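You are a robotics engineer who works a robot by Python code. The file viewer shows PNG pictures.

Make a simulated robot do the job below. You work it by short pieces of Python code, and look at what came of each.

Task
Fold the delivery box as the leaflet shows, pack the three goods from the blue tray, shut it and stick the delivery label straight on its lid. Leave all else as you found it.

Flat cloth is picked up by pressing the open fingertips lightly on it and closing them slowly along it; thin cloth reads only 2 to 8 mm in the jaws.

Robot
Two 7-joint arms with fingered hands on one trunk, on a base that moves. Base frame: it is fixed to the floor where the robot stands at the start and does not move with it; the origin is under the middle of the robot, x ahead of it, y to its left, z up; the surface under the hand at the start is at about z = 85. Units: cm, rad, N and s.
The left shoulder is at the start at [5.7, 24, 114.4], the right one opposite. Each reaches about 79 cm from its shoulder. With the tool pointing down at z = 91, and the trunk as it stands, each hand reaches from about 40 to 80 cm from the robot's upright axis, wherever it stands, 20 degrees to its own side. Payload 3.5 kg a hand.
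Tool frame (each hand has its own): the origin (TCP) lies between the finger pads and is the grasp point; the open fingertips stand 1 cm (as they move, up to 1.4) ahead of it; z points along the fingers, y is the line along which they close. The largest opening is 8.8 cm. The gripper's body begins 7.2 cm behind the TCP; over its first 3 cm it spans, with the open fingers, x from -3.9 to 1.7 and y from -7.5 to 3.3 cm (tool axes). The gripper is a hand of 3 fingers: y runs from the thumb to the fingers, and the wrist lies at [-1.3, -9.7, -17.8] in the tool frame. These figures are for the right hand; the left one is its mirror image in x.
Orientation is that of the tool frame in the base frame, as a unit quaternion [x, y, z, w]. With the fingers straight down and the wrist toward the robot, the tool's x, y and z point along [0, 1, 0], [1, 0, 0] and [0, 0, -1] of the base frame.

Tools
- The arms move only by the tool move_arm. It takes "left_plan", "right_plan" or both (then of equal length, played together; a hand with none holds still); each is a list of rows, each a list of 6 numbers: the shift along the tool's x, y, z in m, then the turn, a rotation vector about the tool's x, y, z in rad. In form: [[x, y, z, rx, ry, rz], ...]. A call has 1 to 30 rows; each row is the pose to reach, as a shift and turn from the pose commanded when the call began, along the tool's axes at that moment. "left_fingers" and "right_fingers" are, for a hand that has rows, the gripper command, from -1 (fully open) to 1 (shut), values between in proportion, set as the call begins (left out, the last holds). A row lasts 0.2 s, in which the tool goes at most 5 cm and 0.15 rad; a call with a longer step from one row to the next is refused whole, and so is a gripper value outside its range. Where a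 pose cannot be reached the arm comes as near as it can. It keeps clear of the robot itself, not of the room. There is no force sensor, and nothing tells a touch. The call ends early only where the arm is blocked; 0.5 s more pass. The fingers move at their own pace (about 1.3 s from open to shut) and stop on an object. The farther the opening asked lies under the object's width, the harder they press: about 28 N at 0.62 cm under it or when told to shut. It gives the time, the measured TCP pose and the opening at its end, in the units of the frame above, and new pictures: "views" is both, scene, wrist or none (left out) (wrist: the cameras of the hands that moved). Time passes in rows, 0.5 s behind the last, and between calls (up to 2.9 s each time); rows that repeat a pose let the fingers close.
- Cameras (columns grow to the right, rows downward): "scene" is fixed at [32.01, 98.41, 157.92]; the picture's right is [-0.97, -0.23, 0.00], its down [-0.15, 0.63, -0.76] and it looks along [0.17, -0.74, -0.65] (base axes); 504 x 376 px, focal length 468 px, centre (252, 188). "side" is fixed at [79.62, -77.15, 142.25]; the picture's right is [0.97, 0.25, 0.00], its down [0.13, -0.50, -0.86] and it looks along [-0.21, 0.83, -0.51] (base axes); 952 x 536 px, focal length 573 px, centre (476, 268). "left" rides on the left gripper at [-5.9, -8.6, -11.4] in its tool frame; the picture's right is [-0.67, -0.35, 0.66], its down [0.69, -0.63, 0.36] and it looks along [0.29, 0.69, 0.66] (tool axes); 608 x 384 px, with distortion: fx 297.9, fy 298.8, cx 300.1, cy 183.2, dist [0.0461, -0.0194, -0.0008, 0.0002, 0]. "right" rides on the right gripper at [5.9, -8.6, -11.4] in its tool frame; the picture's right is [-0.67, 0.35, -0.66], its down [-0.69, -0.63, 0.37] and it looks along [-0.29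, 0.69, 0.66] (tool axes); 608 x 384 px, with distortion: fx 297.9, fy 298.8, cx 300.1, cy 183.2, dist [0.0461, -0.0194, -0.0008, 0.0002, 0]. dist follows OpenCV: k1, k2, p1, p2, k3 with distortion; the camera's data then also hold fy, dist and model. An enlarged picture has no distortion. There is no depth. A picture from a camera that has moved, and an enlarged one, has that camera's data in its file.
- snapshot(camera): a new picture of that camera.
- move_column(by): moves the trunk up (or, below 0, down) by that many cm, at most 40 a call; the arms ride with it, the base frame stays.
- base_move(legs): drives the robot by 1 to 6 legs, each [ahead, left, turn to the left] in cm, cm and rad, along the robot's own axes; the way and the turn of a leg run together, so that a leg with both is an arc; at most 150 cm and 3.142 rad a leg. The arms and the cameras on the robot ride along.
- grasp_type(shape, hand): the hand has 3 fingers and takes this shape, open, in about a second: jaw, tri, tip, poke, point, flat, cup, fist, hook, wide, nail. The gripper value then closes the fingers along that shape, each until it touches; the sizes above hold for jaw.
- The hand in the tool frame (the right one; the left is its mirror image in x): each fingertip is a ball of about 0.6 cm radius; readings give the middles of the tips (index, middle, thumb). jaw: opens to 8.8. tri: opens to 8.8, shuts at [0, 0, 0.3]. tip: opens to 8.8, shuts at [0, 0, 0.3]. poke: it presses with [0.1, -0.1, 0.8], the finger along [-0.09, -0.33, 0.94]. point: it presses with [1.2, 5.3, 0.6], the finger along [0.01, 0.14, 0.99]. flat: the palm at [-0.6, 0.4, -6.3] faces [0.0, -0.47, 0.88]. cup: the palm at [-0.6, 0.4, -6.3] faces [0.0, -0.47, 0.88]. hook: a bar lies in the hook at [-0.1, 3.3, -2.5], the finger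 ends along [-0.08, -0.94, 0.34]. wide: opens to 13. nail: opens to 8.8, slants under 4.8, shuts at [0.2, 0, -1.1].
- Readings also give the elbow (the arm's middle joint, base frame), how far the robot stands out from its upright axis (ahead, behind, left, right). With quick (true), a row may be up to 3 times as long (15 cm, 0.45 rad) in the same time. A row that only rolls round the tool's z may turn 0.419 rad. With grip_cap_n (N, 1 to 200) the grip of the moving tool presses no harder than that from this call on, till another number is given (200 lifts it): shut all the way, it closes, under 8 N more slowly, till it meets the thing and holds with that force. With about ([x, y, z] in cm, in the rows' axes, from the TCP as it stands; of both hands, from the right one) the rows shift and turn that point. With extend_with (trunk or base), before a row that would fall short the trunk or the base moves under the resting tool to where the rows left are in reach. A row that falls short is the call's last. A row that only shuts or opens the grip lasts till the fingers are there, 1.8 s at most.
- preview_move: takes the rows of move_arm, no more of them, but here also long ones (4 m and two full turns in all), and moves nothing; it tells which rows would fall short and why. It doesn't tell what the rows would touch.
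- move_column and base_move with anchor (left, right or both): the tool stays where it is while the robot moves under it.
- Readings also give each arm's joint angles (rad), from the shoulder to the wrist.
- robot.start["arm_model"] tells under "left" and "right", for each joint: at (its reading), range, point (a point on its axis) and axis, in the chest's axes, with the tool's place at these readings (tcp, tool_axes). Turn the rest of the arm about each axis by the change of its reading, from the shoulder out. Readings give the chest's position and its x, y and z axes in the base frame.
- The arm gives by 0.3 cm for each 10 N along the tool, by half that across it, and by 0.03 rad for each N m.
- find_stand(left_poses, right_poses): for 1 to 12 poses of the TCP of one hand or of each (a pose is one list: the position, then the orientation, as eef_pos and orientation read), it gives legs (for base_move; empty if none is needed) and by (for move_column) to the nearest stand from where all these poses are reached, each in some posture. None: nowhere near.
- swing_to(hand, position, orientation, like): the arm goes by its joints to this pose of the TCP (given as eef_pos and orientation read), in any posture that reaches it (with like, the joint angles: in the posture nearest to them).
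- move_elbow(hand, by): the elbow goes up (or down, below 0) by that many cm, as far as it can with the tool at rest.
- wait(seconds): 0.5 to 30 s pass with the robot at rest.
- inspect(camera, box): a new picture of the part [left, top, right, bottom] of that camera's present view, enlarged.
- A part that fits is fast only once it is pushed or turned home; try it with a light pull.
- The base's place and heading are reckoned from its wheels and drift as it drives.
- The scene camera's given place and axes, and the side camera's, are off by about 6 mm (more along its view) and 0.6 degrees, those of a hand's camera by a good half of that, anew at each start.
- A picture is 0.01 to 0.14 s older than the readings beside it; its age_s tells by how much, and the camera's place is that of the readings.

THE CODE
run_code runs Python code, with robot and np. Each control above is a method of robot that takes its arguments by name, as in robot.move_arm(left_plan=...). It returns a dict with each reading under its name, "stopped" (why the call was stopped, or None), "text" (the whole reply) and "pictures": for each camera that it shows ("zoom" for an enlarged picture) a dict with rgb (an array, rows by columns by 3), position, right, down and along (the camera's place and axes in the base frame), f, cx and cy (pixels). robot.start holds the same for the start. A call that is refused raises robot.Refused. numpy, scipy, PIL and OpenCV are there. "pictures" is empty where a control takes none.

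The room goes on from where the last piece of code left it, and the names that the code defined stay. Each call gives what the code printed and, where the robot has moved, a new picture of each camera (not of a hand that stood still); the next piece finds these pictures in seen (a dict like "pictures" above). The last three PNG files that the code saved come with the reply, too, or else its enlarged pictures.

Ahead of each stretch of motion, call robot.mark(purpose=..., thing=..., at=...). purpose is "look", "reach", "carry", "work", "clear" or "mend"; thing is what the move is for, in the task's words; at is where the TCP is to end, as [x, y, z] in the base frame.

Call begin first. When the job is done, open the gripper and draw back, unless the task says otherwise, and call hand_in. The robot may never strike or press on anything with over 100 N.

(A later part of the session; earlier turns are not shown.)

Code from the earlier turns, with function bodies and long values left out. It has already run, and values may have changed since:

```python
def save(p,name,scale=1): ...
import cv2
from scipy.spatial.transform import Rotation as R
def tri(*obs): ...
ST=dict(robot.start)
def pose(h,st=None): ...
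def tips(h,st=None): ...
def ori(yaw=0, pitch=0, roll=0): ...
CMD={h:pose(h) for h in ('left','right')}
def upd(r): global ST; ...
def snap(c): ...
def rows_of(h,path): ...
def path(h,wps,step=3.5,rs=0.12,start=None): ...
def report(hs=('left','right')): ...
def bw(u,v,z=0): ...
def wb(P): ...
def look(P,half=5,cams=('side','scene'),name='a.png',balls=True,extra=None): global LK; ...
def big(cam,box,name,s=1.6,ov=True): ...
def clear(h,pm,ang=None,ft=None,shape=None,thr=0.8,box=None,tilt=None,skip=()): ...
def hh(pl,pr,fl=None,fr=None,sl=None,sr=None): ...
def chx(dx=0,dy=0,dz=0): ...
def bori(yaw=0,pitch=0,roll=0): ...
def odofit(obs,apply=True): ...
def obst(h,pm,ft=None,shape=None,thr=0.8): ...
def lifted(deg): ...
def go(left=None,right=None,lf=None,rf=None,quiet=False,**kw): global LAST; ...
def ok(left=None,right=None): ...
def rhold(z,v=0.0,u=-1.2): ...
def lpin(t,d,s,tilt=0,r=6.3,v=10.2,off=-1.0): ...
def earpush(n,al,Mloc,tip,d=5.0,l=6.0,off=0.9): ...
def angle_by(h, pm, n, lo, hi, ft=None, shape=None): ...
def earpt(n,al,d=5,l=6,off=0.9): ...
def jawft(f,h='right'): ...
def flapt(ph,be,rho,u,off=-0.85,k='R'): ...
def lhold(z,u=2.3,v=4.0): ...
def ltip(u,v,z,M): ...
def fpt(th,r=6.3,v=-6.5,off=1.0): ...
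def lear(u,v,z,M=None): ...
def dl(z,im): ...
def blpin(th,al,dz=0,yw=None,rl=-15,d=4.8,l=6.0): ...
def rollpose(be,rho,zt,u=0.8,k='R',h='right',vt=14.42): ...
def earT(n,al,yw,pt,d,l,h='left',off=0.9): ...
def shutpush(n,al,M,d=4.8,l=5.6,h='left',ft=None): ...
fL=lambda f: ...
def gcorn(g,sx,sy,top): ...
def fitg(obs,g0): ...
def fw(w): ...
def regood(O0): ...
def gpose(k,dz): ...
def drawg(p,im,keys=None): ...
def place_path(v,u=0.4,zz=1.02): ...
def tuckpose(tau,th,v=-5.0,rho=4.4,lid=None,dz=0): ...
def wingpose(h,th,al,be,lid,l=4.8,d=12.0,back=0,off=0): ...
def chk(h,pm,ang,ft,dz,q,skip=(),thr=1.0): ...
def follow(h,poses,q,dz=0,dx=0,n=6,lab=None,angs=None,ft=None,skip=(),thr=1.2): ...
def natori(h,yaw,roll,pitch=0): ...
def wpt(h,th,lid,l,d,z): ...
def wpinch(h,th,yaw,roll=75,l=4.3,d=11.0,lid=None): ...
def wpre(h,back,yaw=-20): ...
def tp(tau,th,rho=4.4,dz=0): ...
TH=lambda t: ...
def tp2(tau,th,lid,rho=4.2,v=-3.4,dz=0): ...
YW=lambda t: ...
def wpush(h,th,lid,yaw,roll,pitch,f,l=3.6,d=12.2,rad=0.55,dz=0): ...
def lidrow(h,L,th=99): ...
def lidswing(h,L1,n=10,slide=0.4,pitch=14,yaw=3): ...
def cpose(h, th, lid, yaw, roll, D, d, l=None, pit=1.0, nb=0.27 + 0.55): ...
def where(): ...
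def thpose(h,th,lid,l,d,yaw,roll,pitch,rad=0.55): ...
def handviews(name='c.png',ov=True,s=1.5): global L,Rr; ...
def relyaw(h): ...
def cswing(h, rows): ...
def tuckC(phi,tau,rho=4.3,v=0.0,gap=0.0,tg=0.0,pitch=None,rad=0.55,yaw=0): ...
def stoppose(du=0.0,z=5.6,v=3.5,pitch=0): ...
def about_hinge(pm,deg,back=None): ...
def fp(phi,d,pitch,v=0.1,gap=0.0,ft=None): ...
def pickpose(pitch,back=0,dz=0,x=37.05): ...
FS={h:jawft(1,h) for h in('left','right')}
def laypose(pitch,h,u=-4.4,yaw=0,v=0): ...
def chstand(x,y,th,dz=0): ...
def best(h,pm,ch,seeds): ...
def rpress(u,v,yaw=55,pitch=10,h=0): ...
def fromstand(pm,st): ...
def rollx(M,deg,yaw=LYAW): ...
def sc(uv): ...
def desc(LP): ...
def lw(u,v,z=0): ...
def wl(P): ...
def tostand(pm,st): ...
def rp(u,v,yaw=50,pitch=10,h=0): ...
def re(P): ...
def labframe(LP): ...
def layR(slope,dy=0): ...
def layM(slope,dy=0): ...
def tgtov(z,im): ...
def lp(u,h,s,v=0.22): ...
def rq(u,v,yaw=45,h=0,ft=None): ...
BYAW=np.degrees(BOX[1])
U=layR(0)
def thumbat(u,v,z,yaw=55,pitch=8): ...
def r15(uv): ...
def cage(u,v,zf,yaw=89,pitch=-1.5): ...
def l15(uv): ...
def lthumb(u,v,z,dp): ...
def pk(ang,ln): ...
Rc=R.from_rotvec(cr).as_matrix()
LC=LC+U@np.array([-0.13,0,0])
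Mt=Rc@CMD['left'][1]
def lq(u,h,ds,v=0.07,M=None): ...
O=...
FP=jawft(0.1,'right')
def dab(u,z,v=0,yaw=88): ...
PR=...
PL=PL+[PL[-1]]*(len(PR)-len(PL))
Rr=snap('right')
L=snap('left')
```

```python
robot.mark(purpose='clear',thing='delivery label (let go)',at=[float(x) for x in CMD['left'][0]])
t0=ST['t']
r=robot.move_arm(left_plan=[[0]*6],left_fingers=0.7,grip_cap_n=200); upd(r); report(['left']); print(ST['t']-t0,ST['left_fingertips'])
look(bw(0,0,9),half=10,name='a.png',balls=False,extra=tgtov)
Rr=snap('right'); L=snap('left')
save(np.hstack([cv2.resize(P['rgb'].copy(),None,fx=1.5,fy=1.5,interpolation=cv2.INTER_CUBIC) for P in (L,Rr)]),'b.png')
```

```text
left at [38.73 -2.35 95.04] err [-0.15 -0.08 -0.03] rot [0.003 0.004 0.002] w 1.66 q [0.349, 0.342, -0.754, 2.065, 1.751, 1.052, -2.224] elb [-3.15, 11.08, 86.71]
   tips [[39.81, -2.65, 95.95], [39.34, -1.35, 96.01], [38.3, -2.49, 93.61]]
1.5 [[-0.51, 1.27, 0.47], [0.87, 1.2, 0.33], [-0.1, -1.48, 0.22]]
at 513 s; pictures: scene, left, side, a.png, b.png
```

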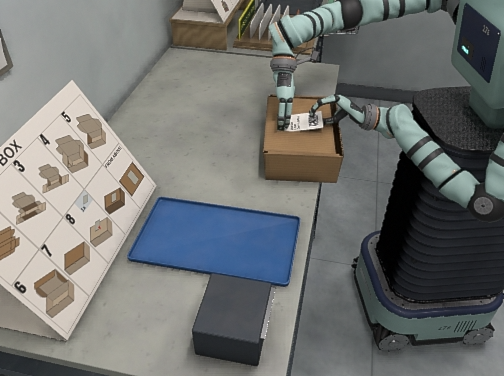

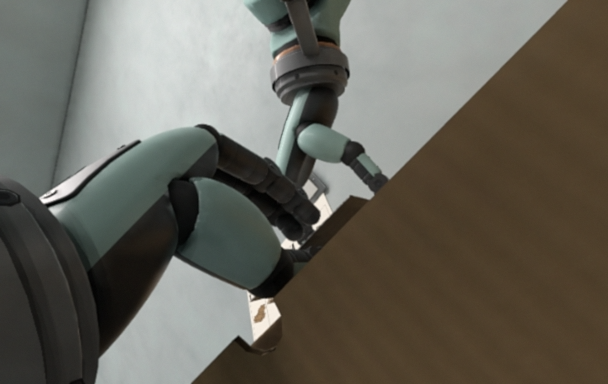

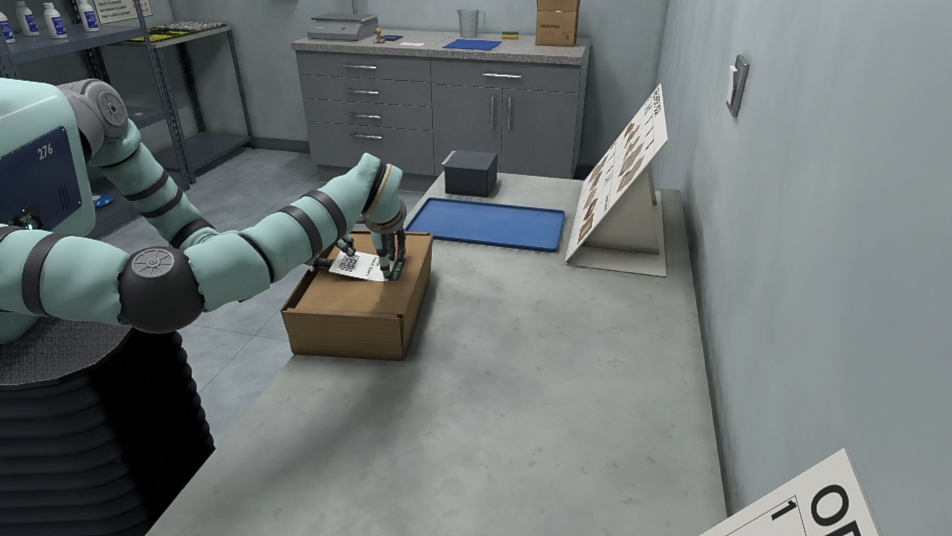

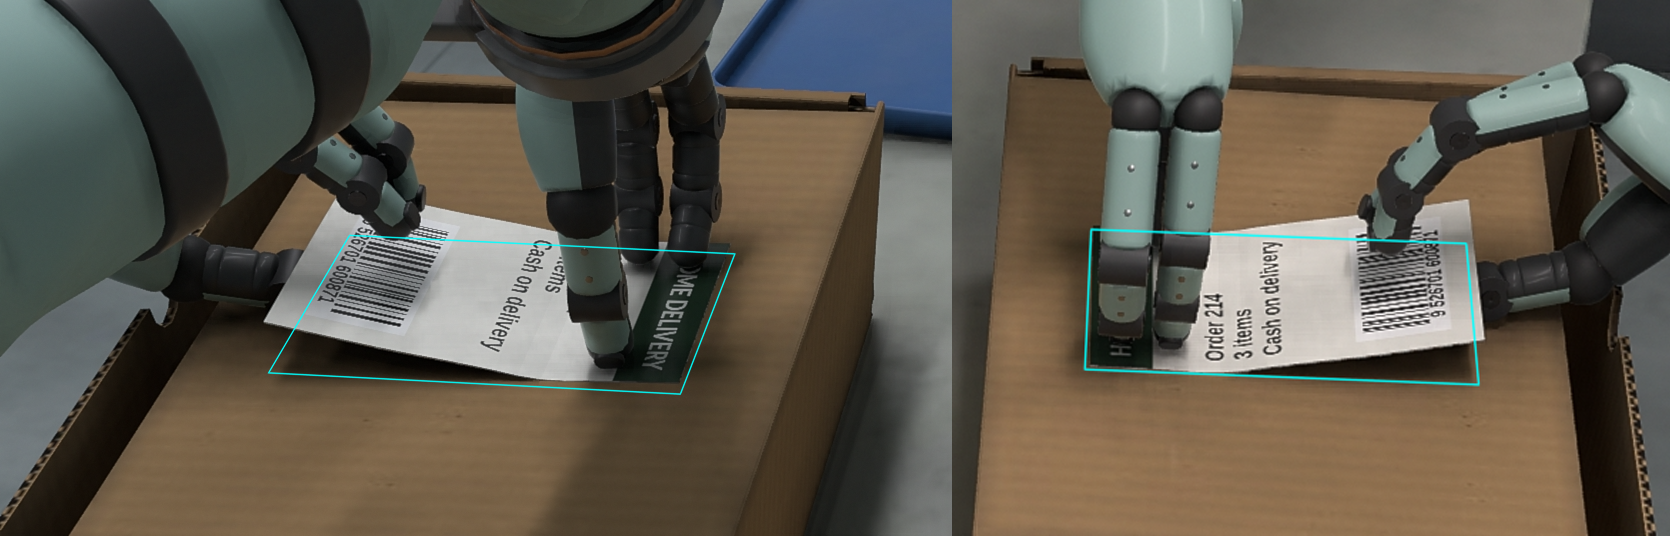

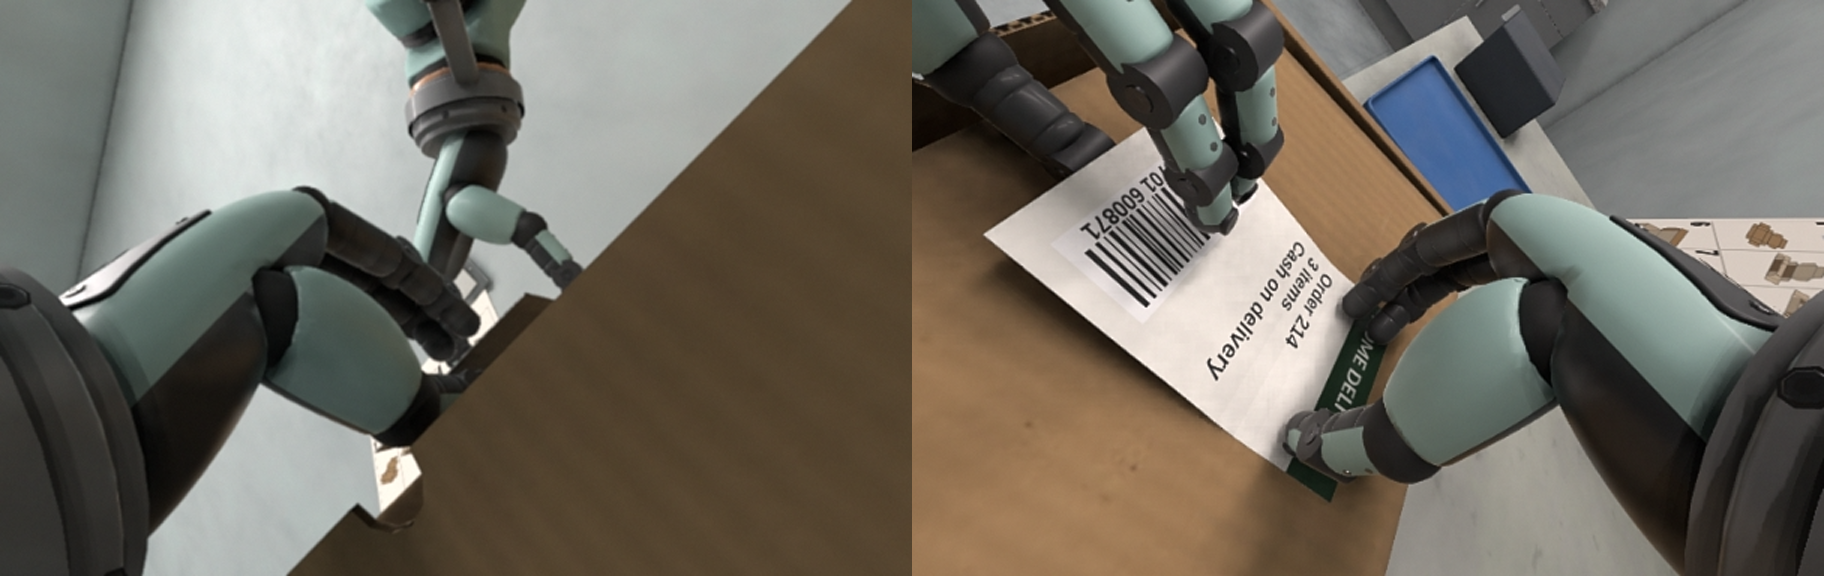

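```python
c0=CMD['left']
PL=[(c0[0]+U@np.array(d,float),c0[1]) for d in [(-0.15,0,0.35),(-0.8,0,0.5),(-1.6,0,0.65),(-2.3,0,0.8),(-2.8,0,0.95)]]
assert ok(left=PL)
robot.mark(purpose='clear',thing='delivery label',at=[float(x) for x in PL[-1][0]])
go(left=PL); print(np.round([wl(t) for t in tips('left')],2).tolist(),np.round([wl(t) for t in tips('right')],2).tolist())
look(bw(0,0,9),half=10,name='a.png',balls=False,extra=tgtov)
Rr=snap('right'); L=snap('left')
save(np.hstack([cv2.resize(P['rgb'].copy(),None,fx=1.5,fy=1.5,interpolation=cv2.INTER_CUBIC) for P in (L,Rr)]),'b.png')
```

```text
every row is in reach
left fingertips at the last pose, as now bent (base frame): [[37.0, -3.0, 96.8], [36.5, -1.7, 96.9], [35.5, -2.8, 94.4]]
NOTE ["left joints allow a turn about the tool's z of: [2.269, -0.873]"]
left at [36.03 -2.7  95.74] err [-0.09  0.01 -0.28] rot [0.003 0.007 0.002] w 1.41 q [0.288, 0.354, -0.773, 2.168, 1.738, 1.082, -2.292] elb [-5.16, 10.8, 86.1]
   tips [[37.12, -3.0, 96.65], [36.64, -1.7, 96.71], [35.64, -2.71, 94.43]]
[[-5.44, -0.29, 3.8], [-5.7, 1.07, 3.86], [-6.85, 0.23, 1.58]] [[3.17, 2.87, 0.98], [4.61, 2.85, 0.97], [3.57, -2.29, 1.0]]
at 514 s; pictures: scene, left, side, a.png, b.png
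```

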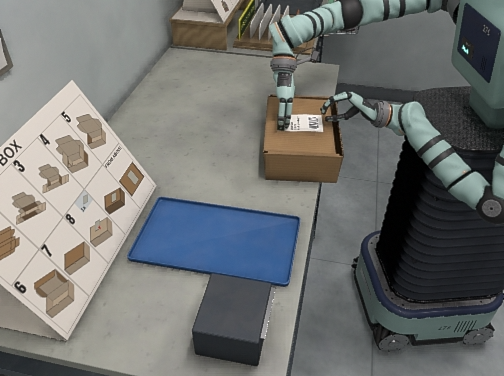

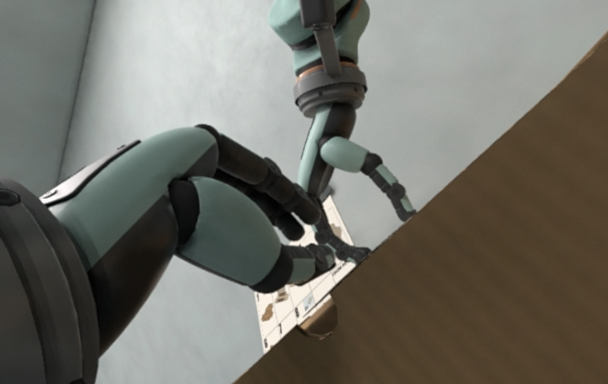

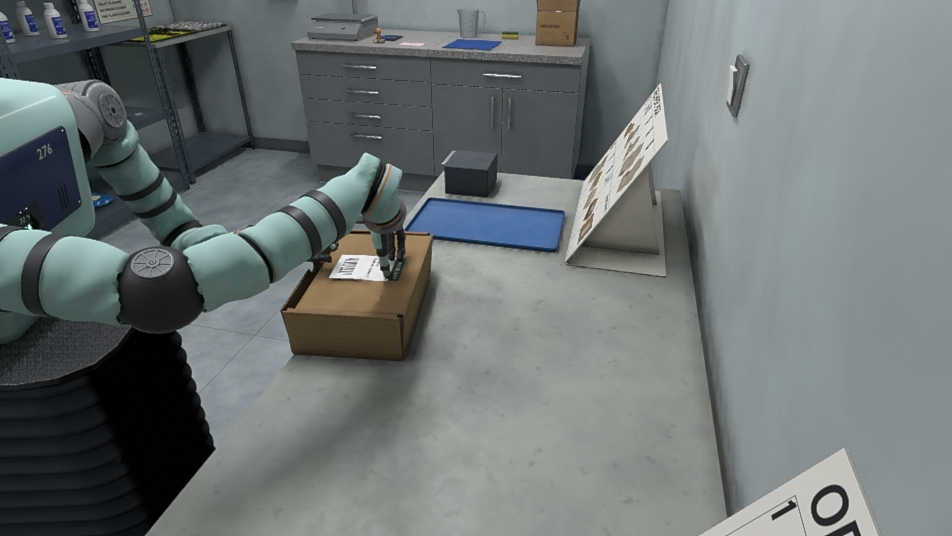

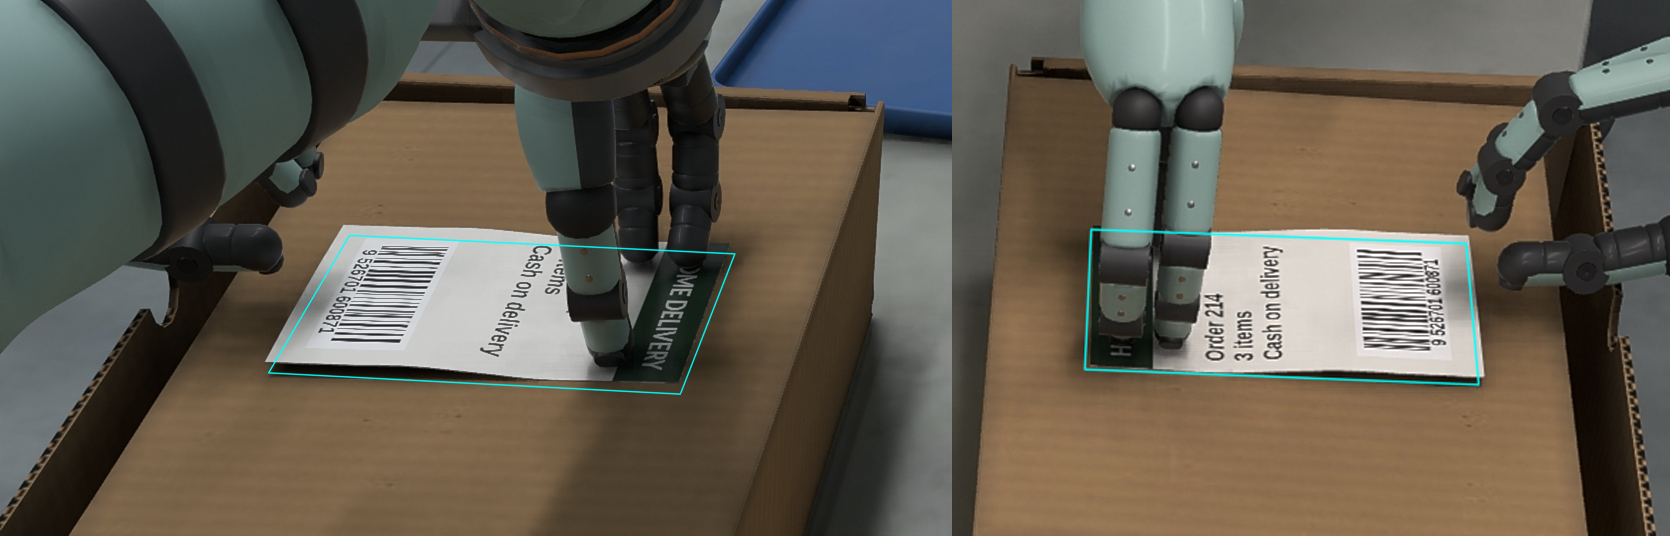

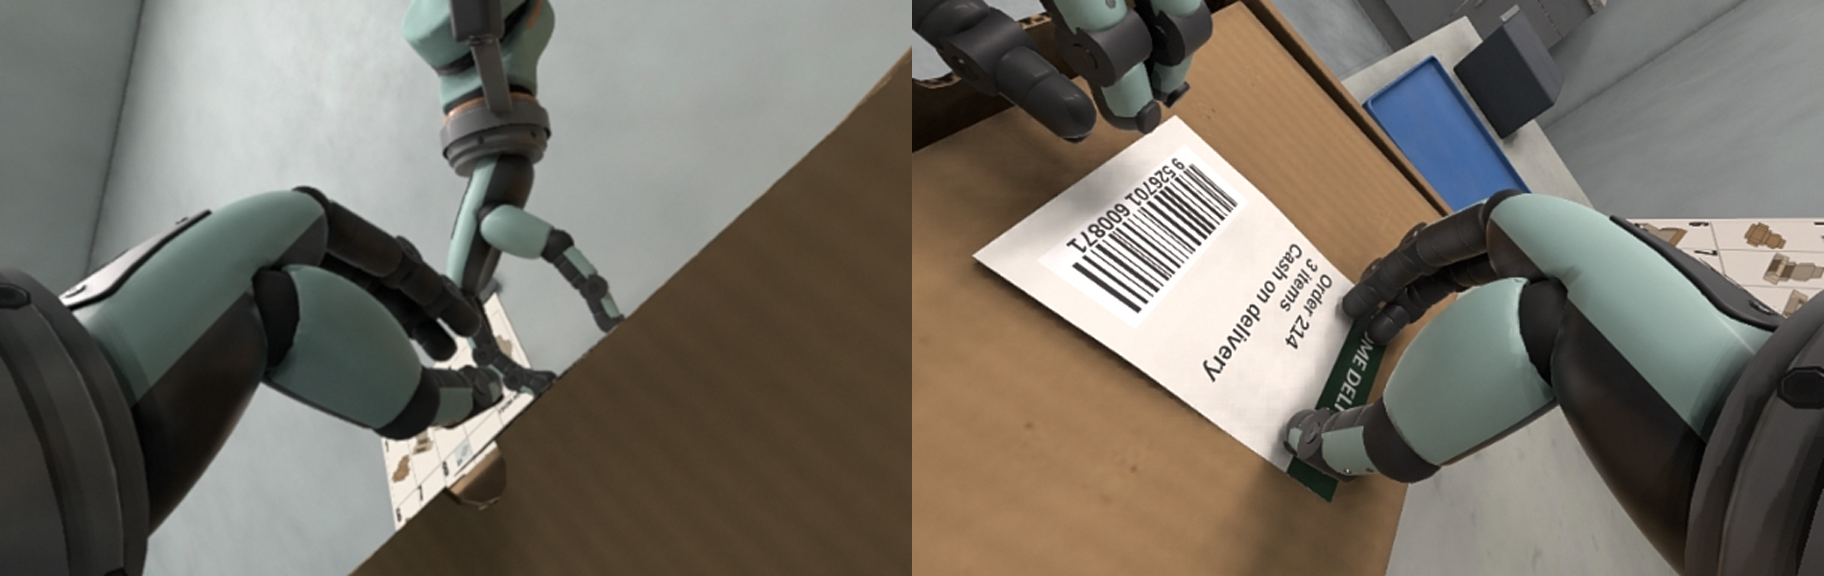

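```python
FLo=np.array(ST['left_fingertips']); Ml=CMD['left'][1]
def lpush(u,z=5.3,v=0.2,yaw=-8,dp=0):
    M=R.from_euler('z',yaw,degrees=True).as_matrix()@R.from_rotvec(U[:,1]*np.radians(dp)).as_matrix()@Ml
    return (bw(u,v,z)-M@FLo[:2].mean(0),M)
print(np.round(wb(CMD['left'][0]+Ml@FLo[:2].mean(0)),2))
for yw,dp in ((-6,0),(-15,0),(-25,0),(-15,10)):
    W=[lpush(-8.5,12.3,0.3,yw*0.4,dp*0.4),lpush(-11.3,11,0.3,yw*0.8,dp*0.8),lpush(-11.3,7,0.2,yw,dp),lpush(-10.6,5.3,0.2,yw,dp),lpush(-3,5.3,0.2,yw,dp)]
    print(yw,dp,[clear('left',w,ft=FLo,thr=0.8) for w in W[:4]],hh(W[3],dab(-3.8,93.1),FLo,FP),hh(W[1],dab(0,93.1),FLo,FP))
    r=robot.preview_move(left_plan=rows_of('left',W)); print('  ',r['text'].split('\n')[0])
```

```text
[-4.69  0.37 11.76]
-6 0 ['', '', '', 'tip0-front 0.7'] tip1/tip0 6.7 f0/cam 10.0
   every row is in reach
-15 0 ['', '', '', 'tip1-front 0.7'] tip1/tip0 6.6 tip1/palm 10.2
   every row is in reach
-25 0 ['', '', '', 'tip1-front 0.6'] tip1/tip0 6.5 tip1/palm 10.1
   every row is in reach
-15 10 ['', '', '', 'tip1-front 0.7'] f1/tip0 6.5 f0/cam 9.8
   every row is in reach
at 514 s; pictures: scene, side
```

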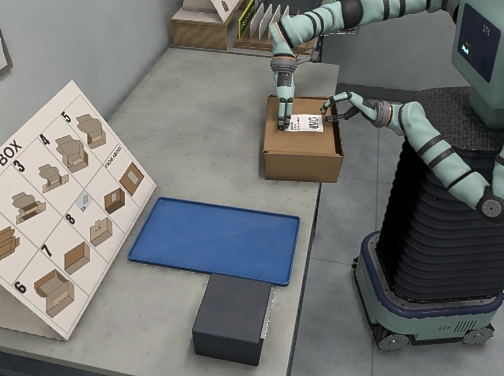

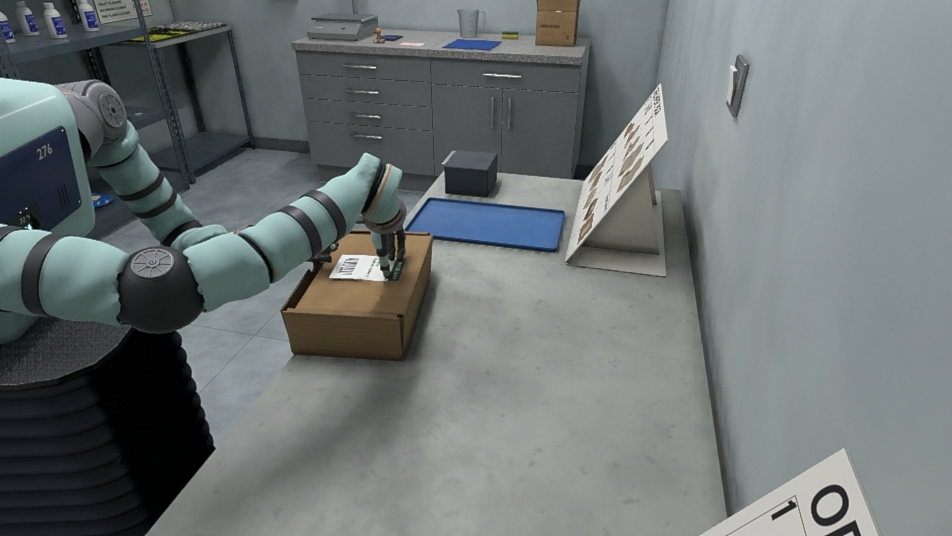

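```python
PR=[dab(3.8,93.28),dab(3.8,93.28),dab(3.8,94.2),dab(3.0,95.0),dab(1.0,95.2),dab(0.1,94.8),dab(0.1,94.0),dab(0.1,93.5),dab(0.1,93.15),dab(0.1,93.15)]
PL=[lpush(-6.2,12.2,0.3,-2),lpush(-8.2,12.4,0.3,-4),lpush(-10.2,12.0,0.3,-6),lpush(-11.3,10.6,0.3,-8),lpush(-11.5,8.6,0.2,-10),lpush(-11.3,6.6,0.2,-10),lpush(-10.9,5.6,0.2,-10)]+[lpush(-10.4,5.5,0.2,-10)]*3
print([clear('left',w,ft=FLo,thr=0.8) for w in PL],[hh(a,b,FLo,FP) for a,b in zip(PL,PR)])
assert ok(left=PL,right=PR)
robot.mark(purpose='work',thing='delivery label (press its middle)',at=[float(x) for x in PR[-1][0]])
go(left=PL,right=PR); print(np.round([wb(t) for t in tips('left')],2).tolist(),np.round([wl(t) for t in tips('right')],2).tolist())
look(bw(-1,0,8),half=12,name='a.png',balls=False,extra=tgtov)
Rr=snap('right'); L=snap('left')
save(np.hstack([cv2.resize(P['rgb'].copy(),None,fx=1.5,fy=1.5,interpolation=cv2.INTER_CUBIC) for P in (L,Rr)]),'b.png')
```

```text
['', '', '', '', '', '', '', 'tip0-front 0.6, tip1-front 0.6', 'tip0-front 0.6, tip1-front 0.6', 'tip0-front 0.6, tip1-front 0.6'] ['tip0/palm 8.7', 'f0/cam 9.9', 'f0/cam 11.9', 'f0/cam 13.2', 'tip1/tip0 11.9', 'tip1/tip0 11.1', 'tip1/tip0 10.8', 'tip1/tip0 10.2', 'tip1/tip0 10.1', 'tip1/tip0 10.1']
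every row is in reach
left fingertips at the last pose, as now bent (base frame): [[31.2, -4.1, 90.6], [31.0, -2.7, 90.6], [29.9, -3.6, 88.4]]
right fingertips at the last pose, as now bent (base frame): [[41.6, 0.8, 93.1], [43.0, 0.9, 93.1], [42.7, -4.3, 93.2]]
NOTE ["left joints allow a turn about the tool's z of: [2.443, -1.222]", "right joints allow a turn about the tool's z of: [2.618, -0.873]"]
left at [30.15 -3.54 89.6 ] err [-0.31  0.09 -0.16] rot [ 0.     0.002 -0.001] w 1.42 q [0.113, 0.552, -0.862, 2.173, 1.532, 0.89, -1.852] elb [-12.3, 14.63, 87.7]
   tips [[31.16, -4.03, 90.51], [30.92, -2.66, 90.57], [29.77, -3.49, 88.28]]
right at [42.38 -1.6  93.96] err [-0.16  0.25  0.45] rot [ 0.002  0.    -0.004] w 4.09 q [1.382, 0.452, -0.972, 1.293, 1.848, -1.314, -0.03] elb [35.18, -38.28, 108.51]
   tips [[41.52, 0.87, 93.67], [43.04, 1.07, 93.63], [42.8, -4.27, 93.76]]
[[-10.68, -0.36, 5.31], [-10.7, 1.03, 5.37], [-11.97, 0.39, 3.08]] [[-0.48, 2.84, 0.82], [1.06, 2.8, 0.78], [-0.02, -2.43, 0.91]]
at 517 s; pictures: scene, right, left, side, a.png, b.png
```

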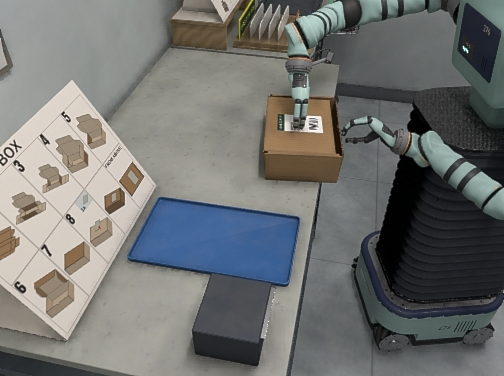

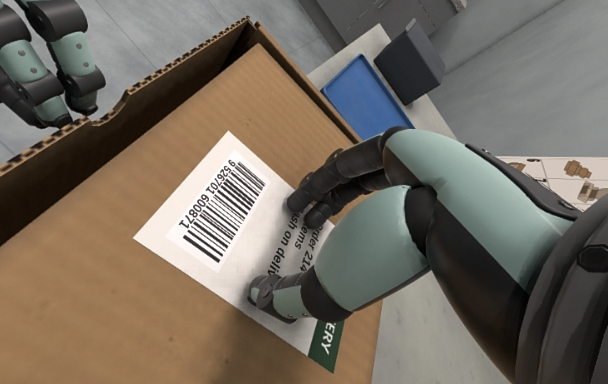

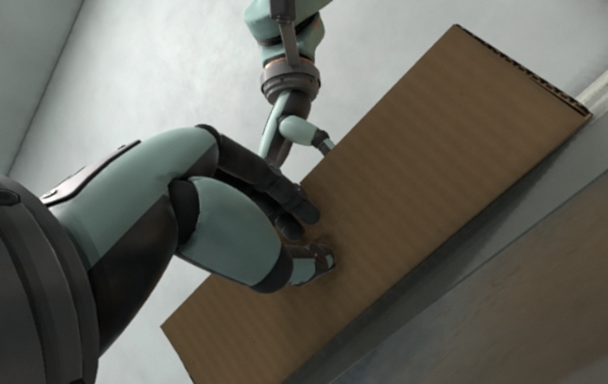

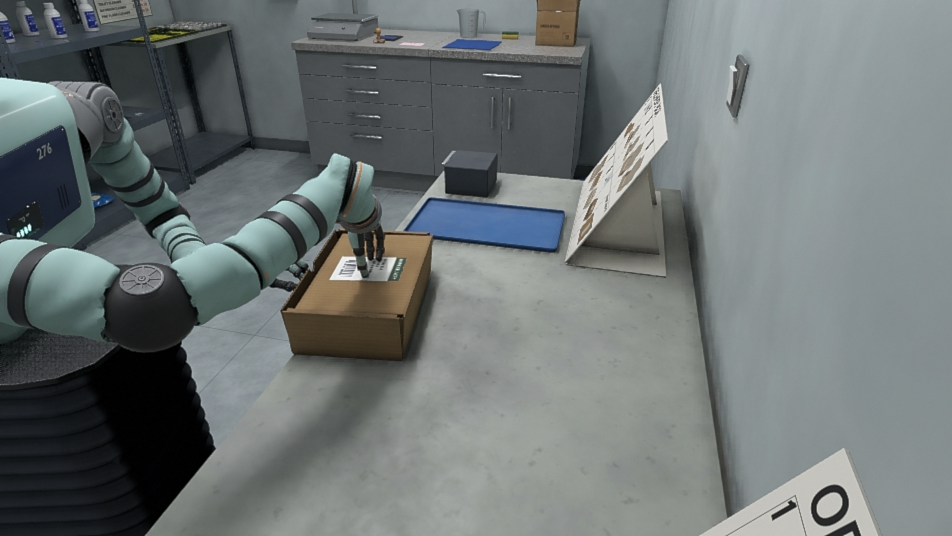

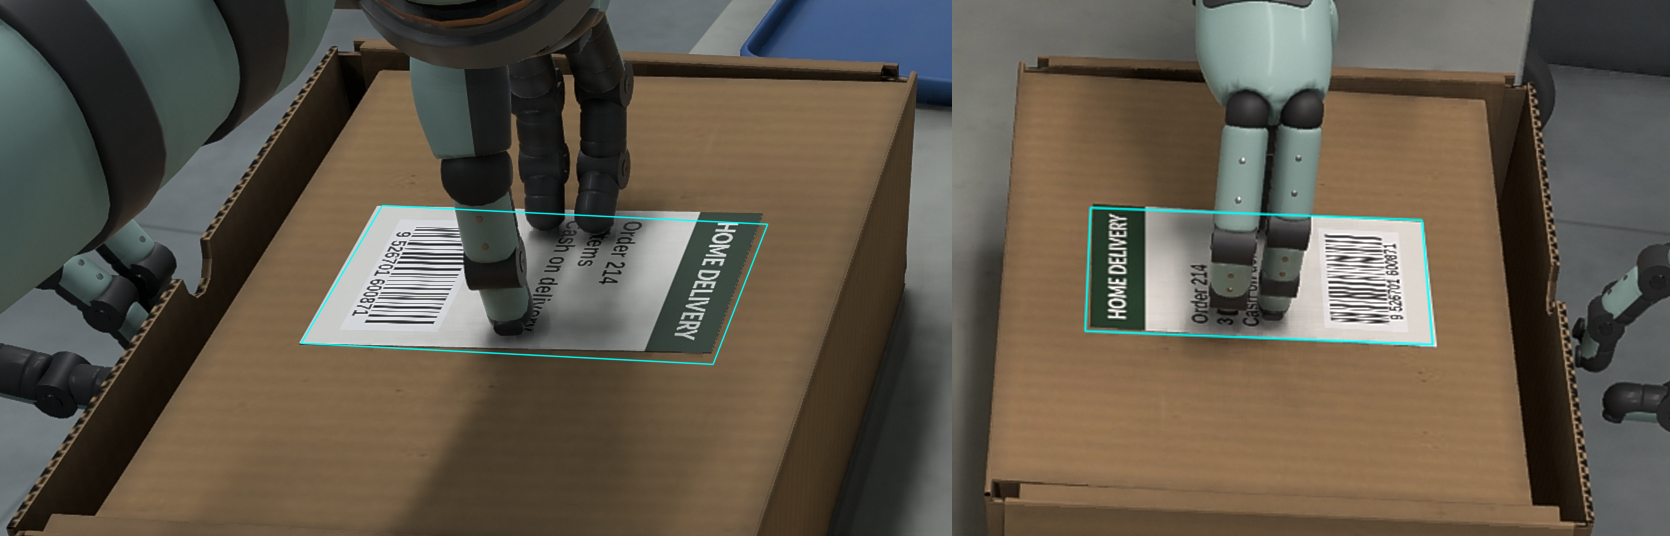

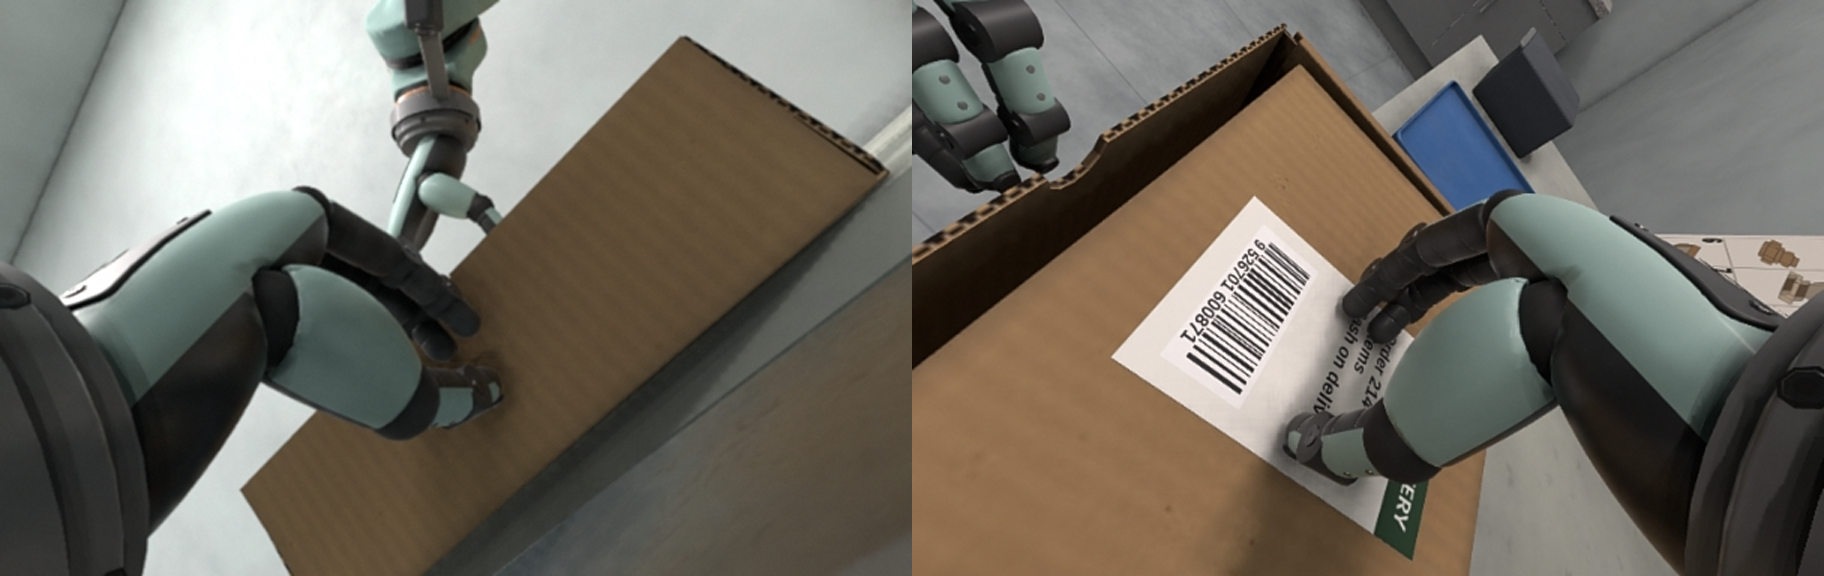

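```python
c0=CMD['left']
PL=[(c0[0]+U@np.array([d,0,0.0]),c0[1]) for d in (0.7,1.15,1.5,1.85,2.15)]
assert ok(left=PL)
robot.mark(purpose='mend',thing='delivery box (square its walls)',at=[float(x) for x in PL[-1][0]])
go(left=PL); print(np.round([wb(t) for t in tips('left')],2).tolist(),np.round([wl(t) for t in tips('right')],2).tolist()); report(['right'])
q2=big('scene',[255,80,355,190],'b.png',s=2.2,ov=False); q1=big('side',[270,215,450,365],'a.png',s=1.4,ov=False)
```

```text
every row is in reach
left fingertips at the last pose, as now bent (base frame): [[33.4, -3.8, 90.6], [33.1, -2.4, 90.6], [32.0, -3.3, 88.4]]
NOTE ["left joints allow a turn about the tool's z of: [2.443, -1.396]"]
left at [31.93 -3.37 89.64] err [-0.65 -0.08 -0.12] rot [ 0.    -0.003 -0.003] w 1.39 q [0.164, 0.534, -0.848, 2.129, 1.571, 0.881, -1.852] elb [-10.67, 14.68, 87.44]
   tips [[32.62, -3.92, 90.44], [32.51, -2.47, 90.52], [31.55, -3.32, 88.32]]
[[-9.22, -0.49, 5.24], [-9.11, 0.97, 5.32], [-10.18, 0.28, 3.12]] [[-0.34, 2.83, 0.79], [0.97, 2.62, 0.75], [-0.07, -2.33, 0.96]]
right at [42.41 -1.66 94.06] err [-0.13  0.19  0.55] rot [ 0.004 -0.004 -0.006] w 3.54 q [1.382, 0.452, -0.97, 1.288, 1.848, -1.314, -0.033] elb [35.18, -38.28, 108.51]
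   tips [[41.66, 0.88, 93.64], [42.99, 0.88, 93.6], [42.74, -4.18, 93.81]]
at 518 s; pictures: scene, right, left, side, b.png, a.png
```

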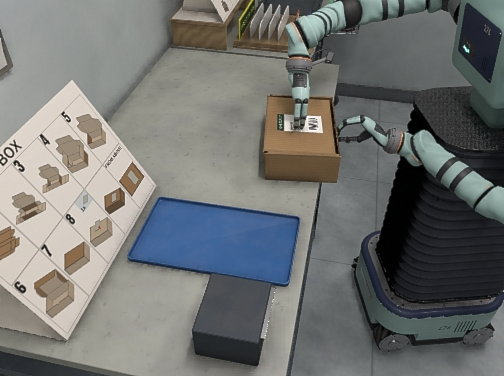

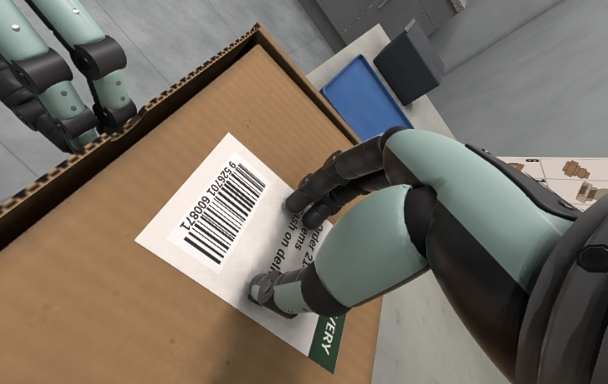

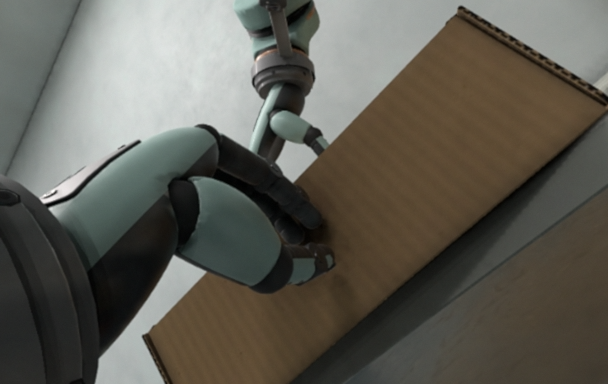

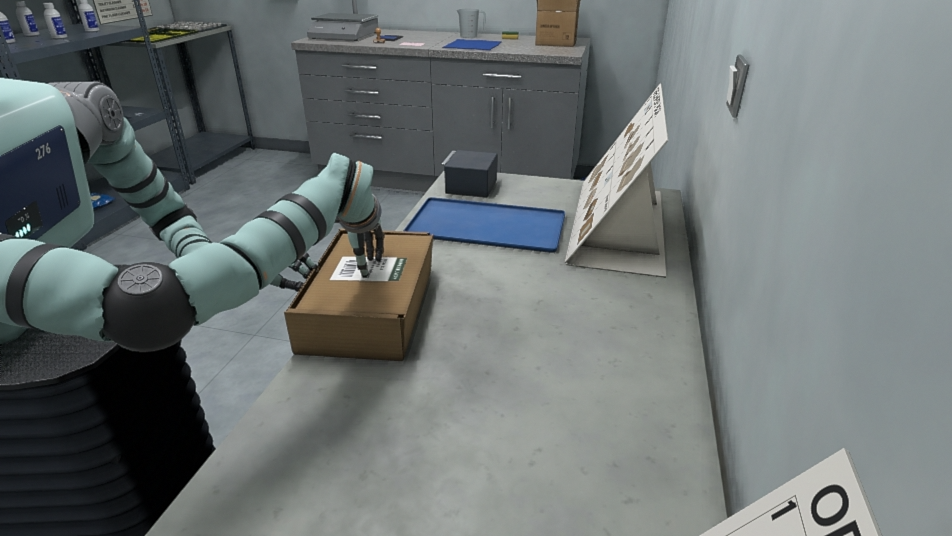

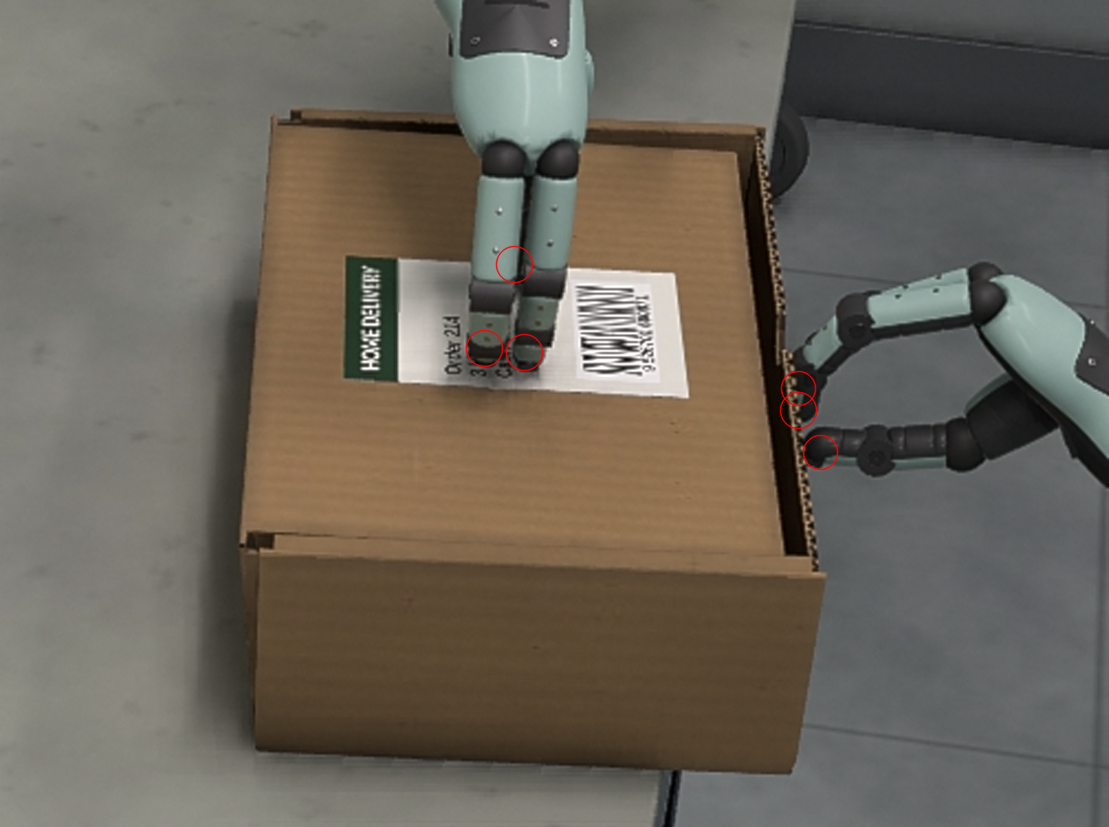

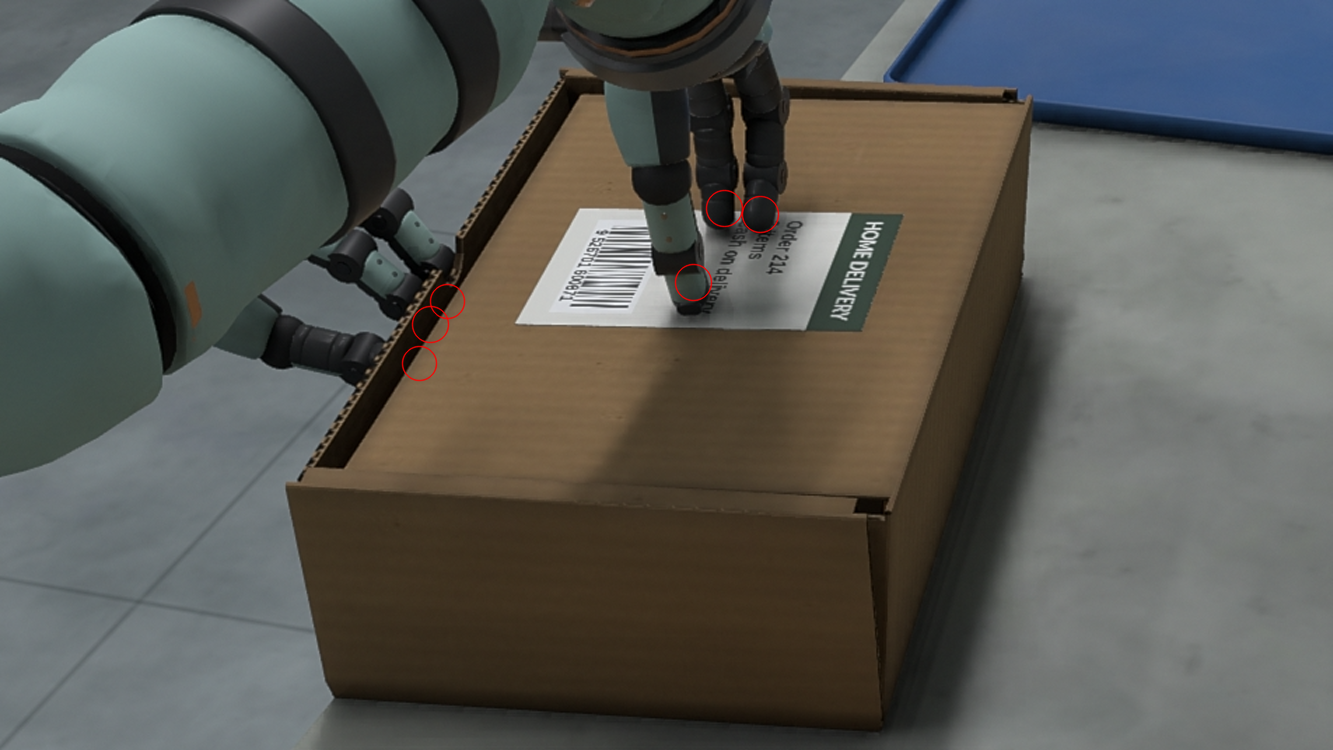

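```python
c0=CMD['right']; l0=CMD['left']
PR=[(c0[0]+U@np.array([-d,0,z]),c0[1]) for d,z in ((0.25,0.1),(0.5,0.12),(0.75,0.12))]
l1=(l0[0]+U@np.array([-0.3,0,0]),l0[1])
robot.mark(purpose='mend',thing='delivery box (square its back wall)',at=[float(x) for x in PR[-1][0]])
go(left=[l1]*3,right=PR); print(np.round([wb(t) for t in tips('left')],2).tolist(),np.round([wl(t) for t in tips('right')],2).tolist())
q2=big('scene',[255,80,355,190],'b.png',s=2.2,ov=False); q1=big('side',[270,215,450,365],'a.png',s=1.4,ov=False)
```

```text
NOTE ["left joints allow a turn about the tool's z of: [2.443, -1.396]", "right joints allow a turn about the tool's z of: [2.443, -0.873]"]
left at [31.79 -3.39 89.53] err [-0.5  -0.05 -0.23] rot [-0.001 -0.002 -0.004] w 1.43 q [0.159, 0.536, -0.85, 2.131, 1.567, 0.881, -1.85] elb [-11.05, 14.56, 87.66]
   tips [[32.74, -3.83, 90.47], [32.52, -2.54, 90.53], [31.41, -3.34, 88.21]]
right at [41.78 -1.78 93.95] err [-0.02  0.18  0.32] rot [ 0.006 -0.002 -0.006] w 4.03 q [1.374, 0.464, -0.976, 1.332, 1.834, -1.306, -0.003] elb [35.34, -38.75, 108.42]
   tips [[40.95, 0.68, 93.64], [42.29, 0.92, 93.7], [41.99, -4.39, 93.7]]
[[-9.09, -0.41, 5.27], [-9.1, 0.89, 5.33], [-10.32, 0.28, 3.01]] [[-1.08, 2.75, 0.79], [0.29, 2.77, 0.85], [-0.85, -2.43, 0.85]]
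at 519 s; pictures: scene, right, side, b.png, a.png
```

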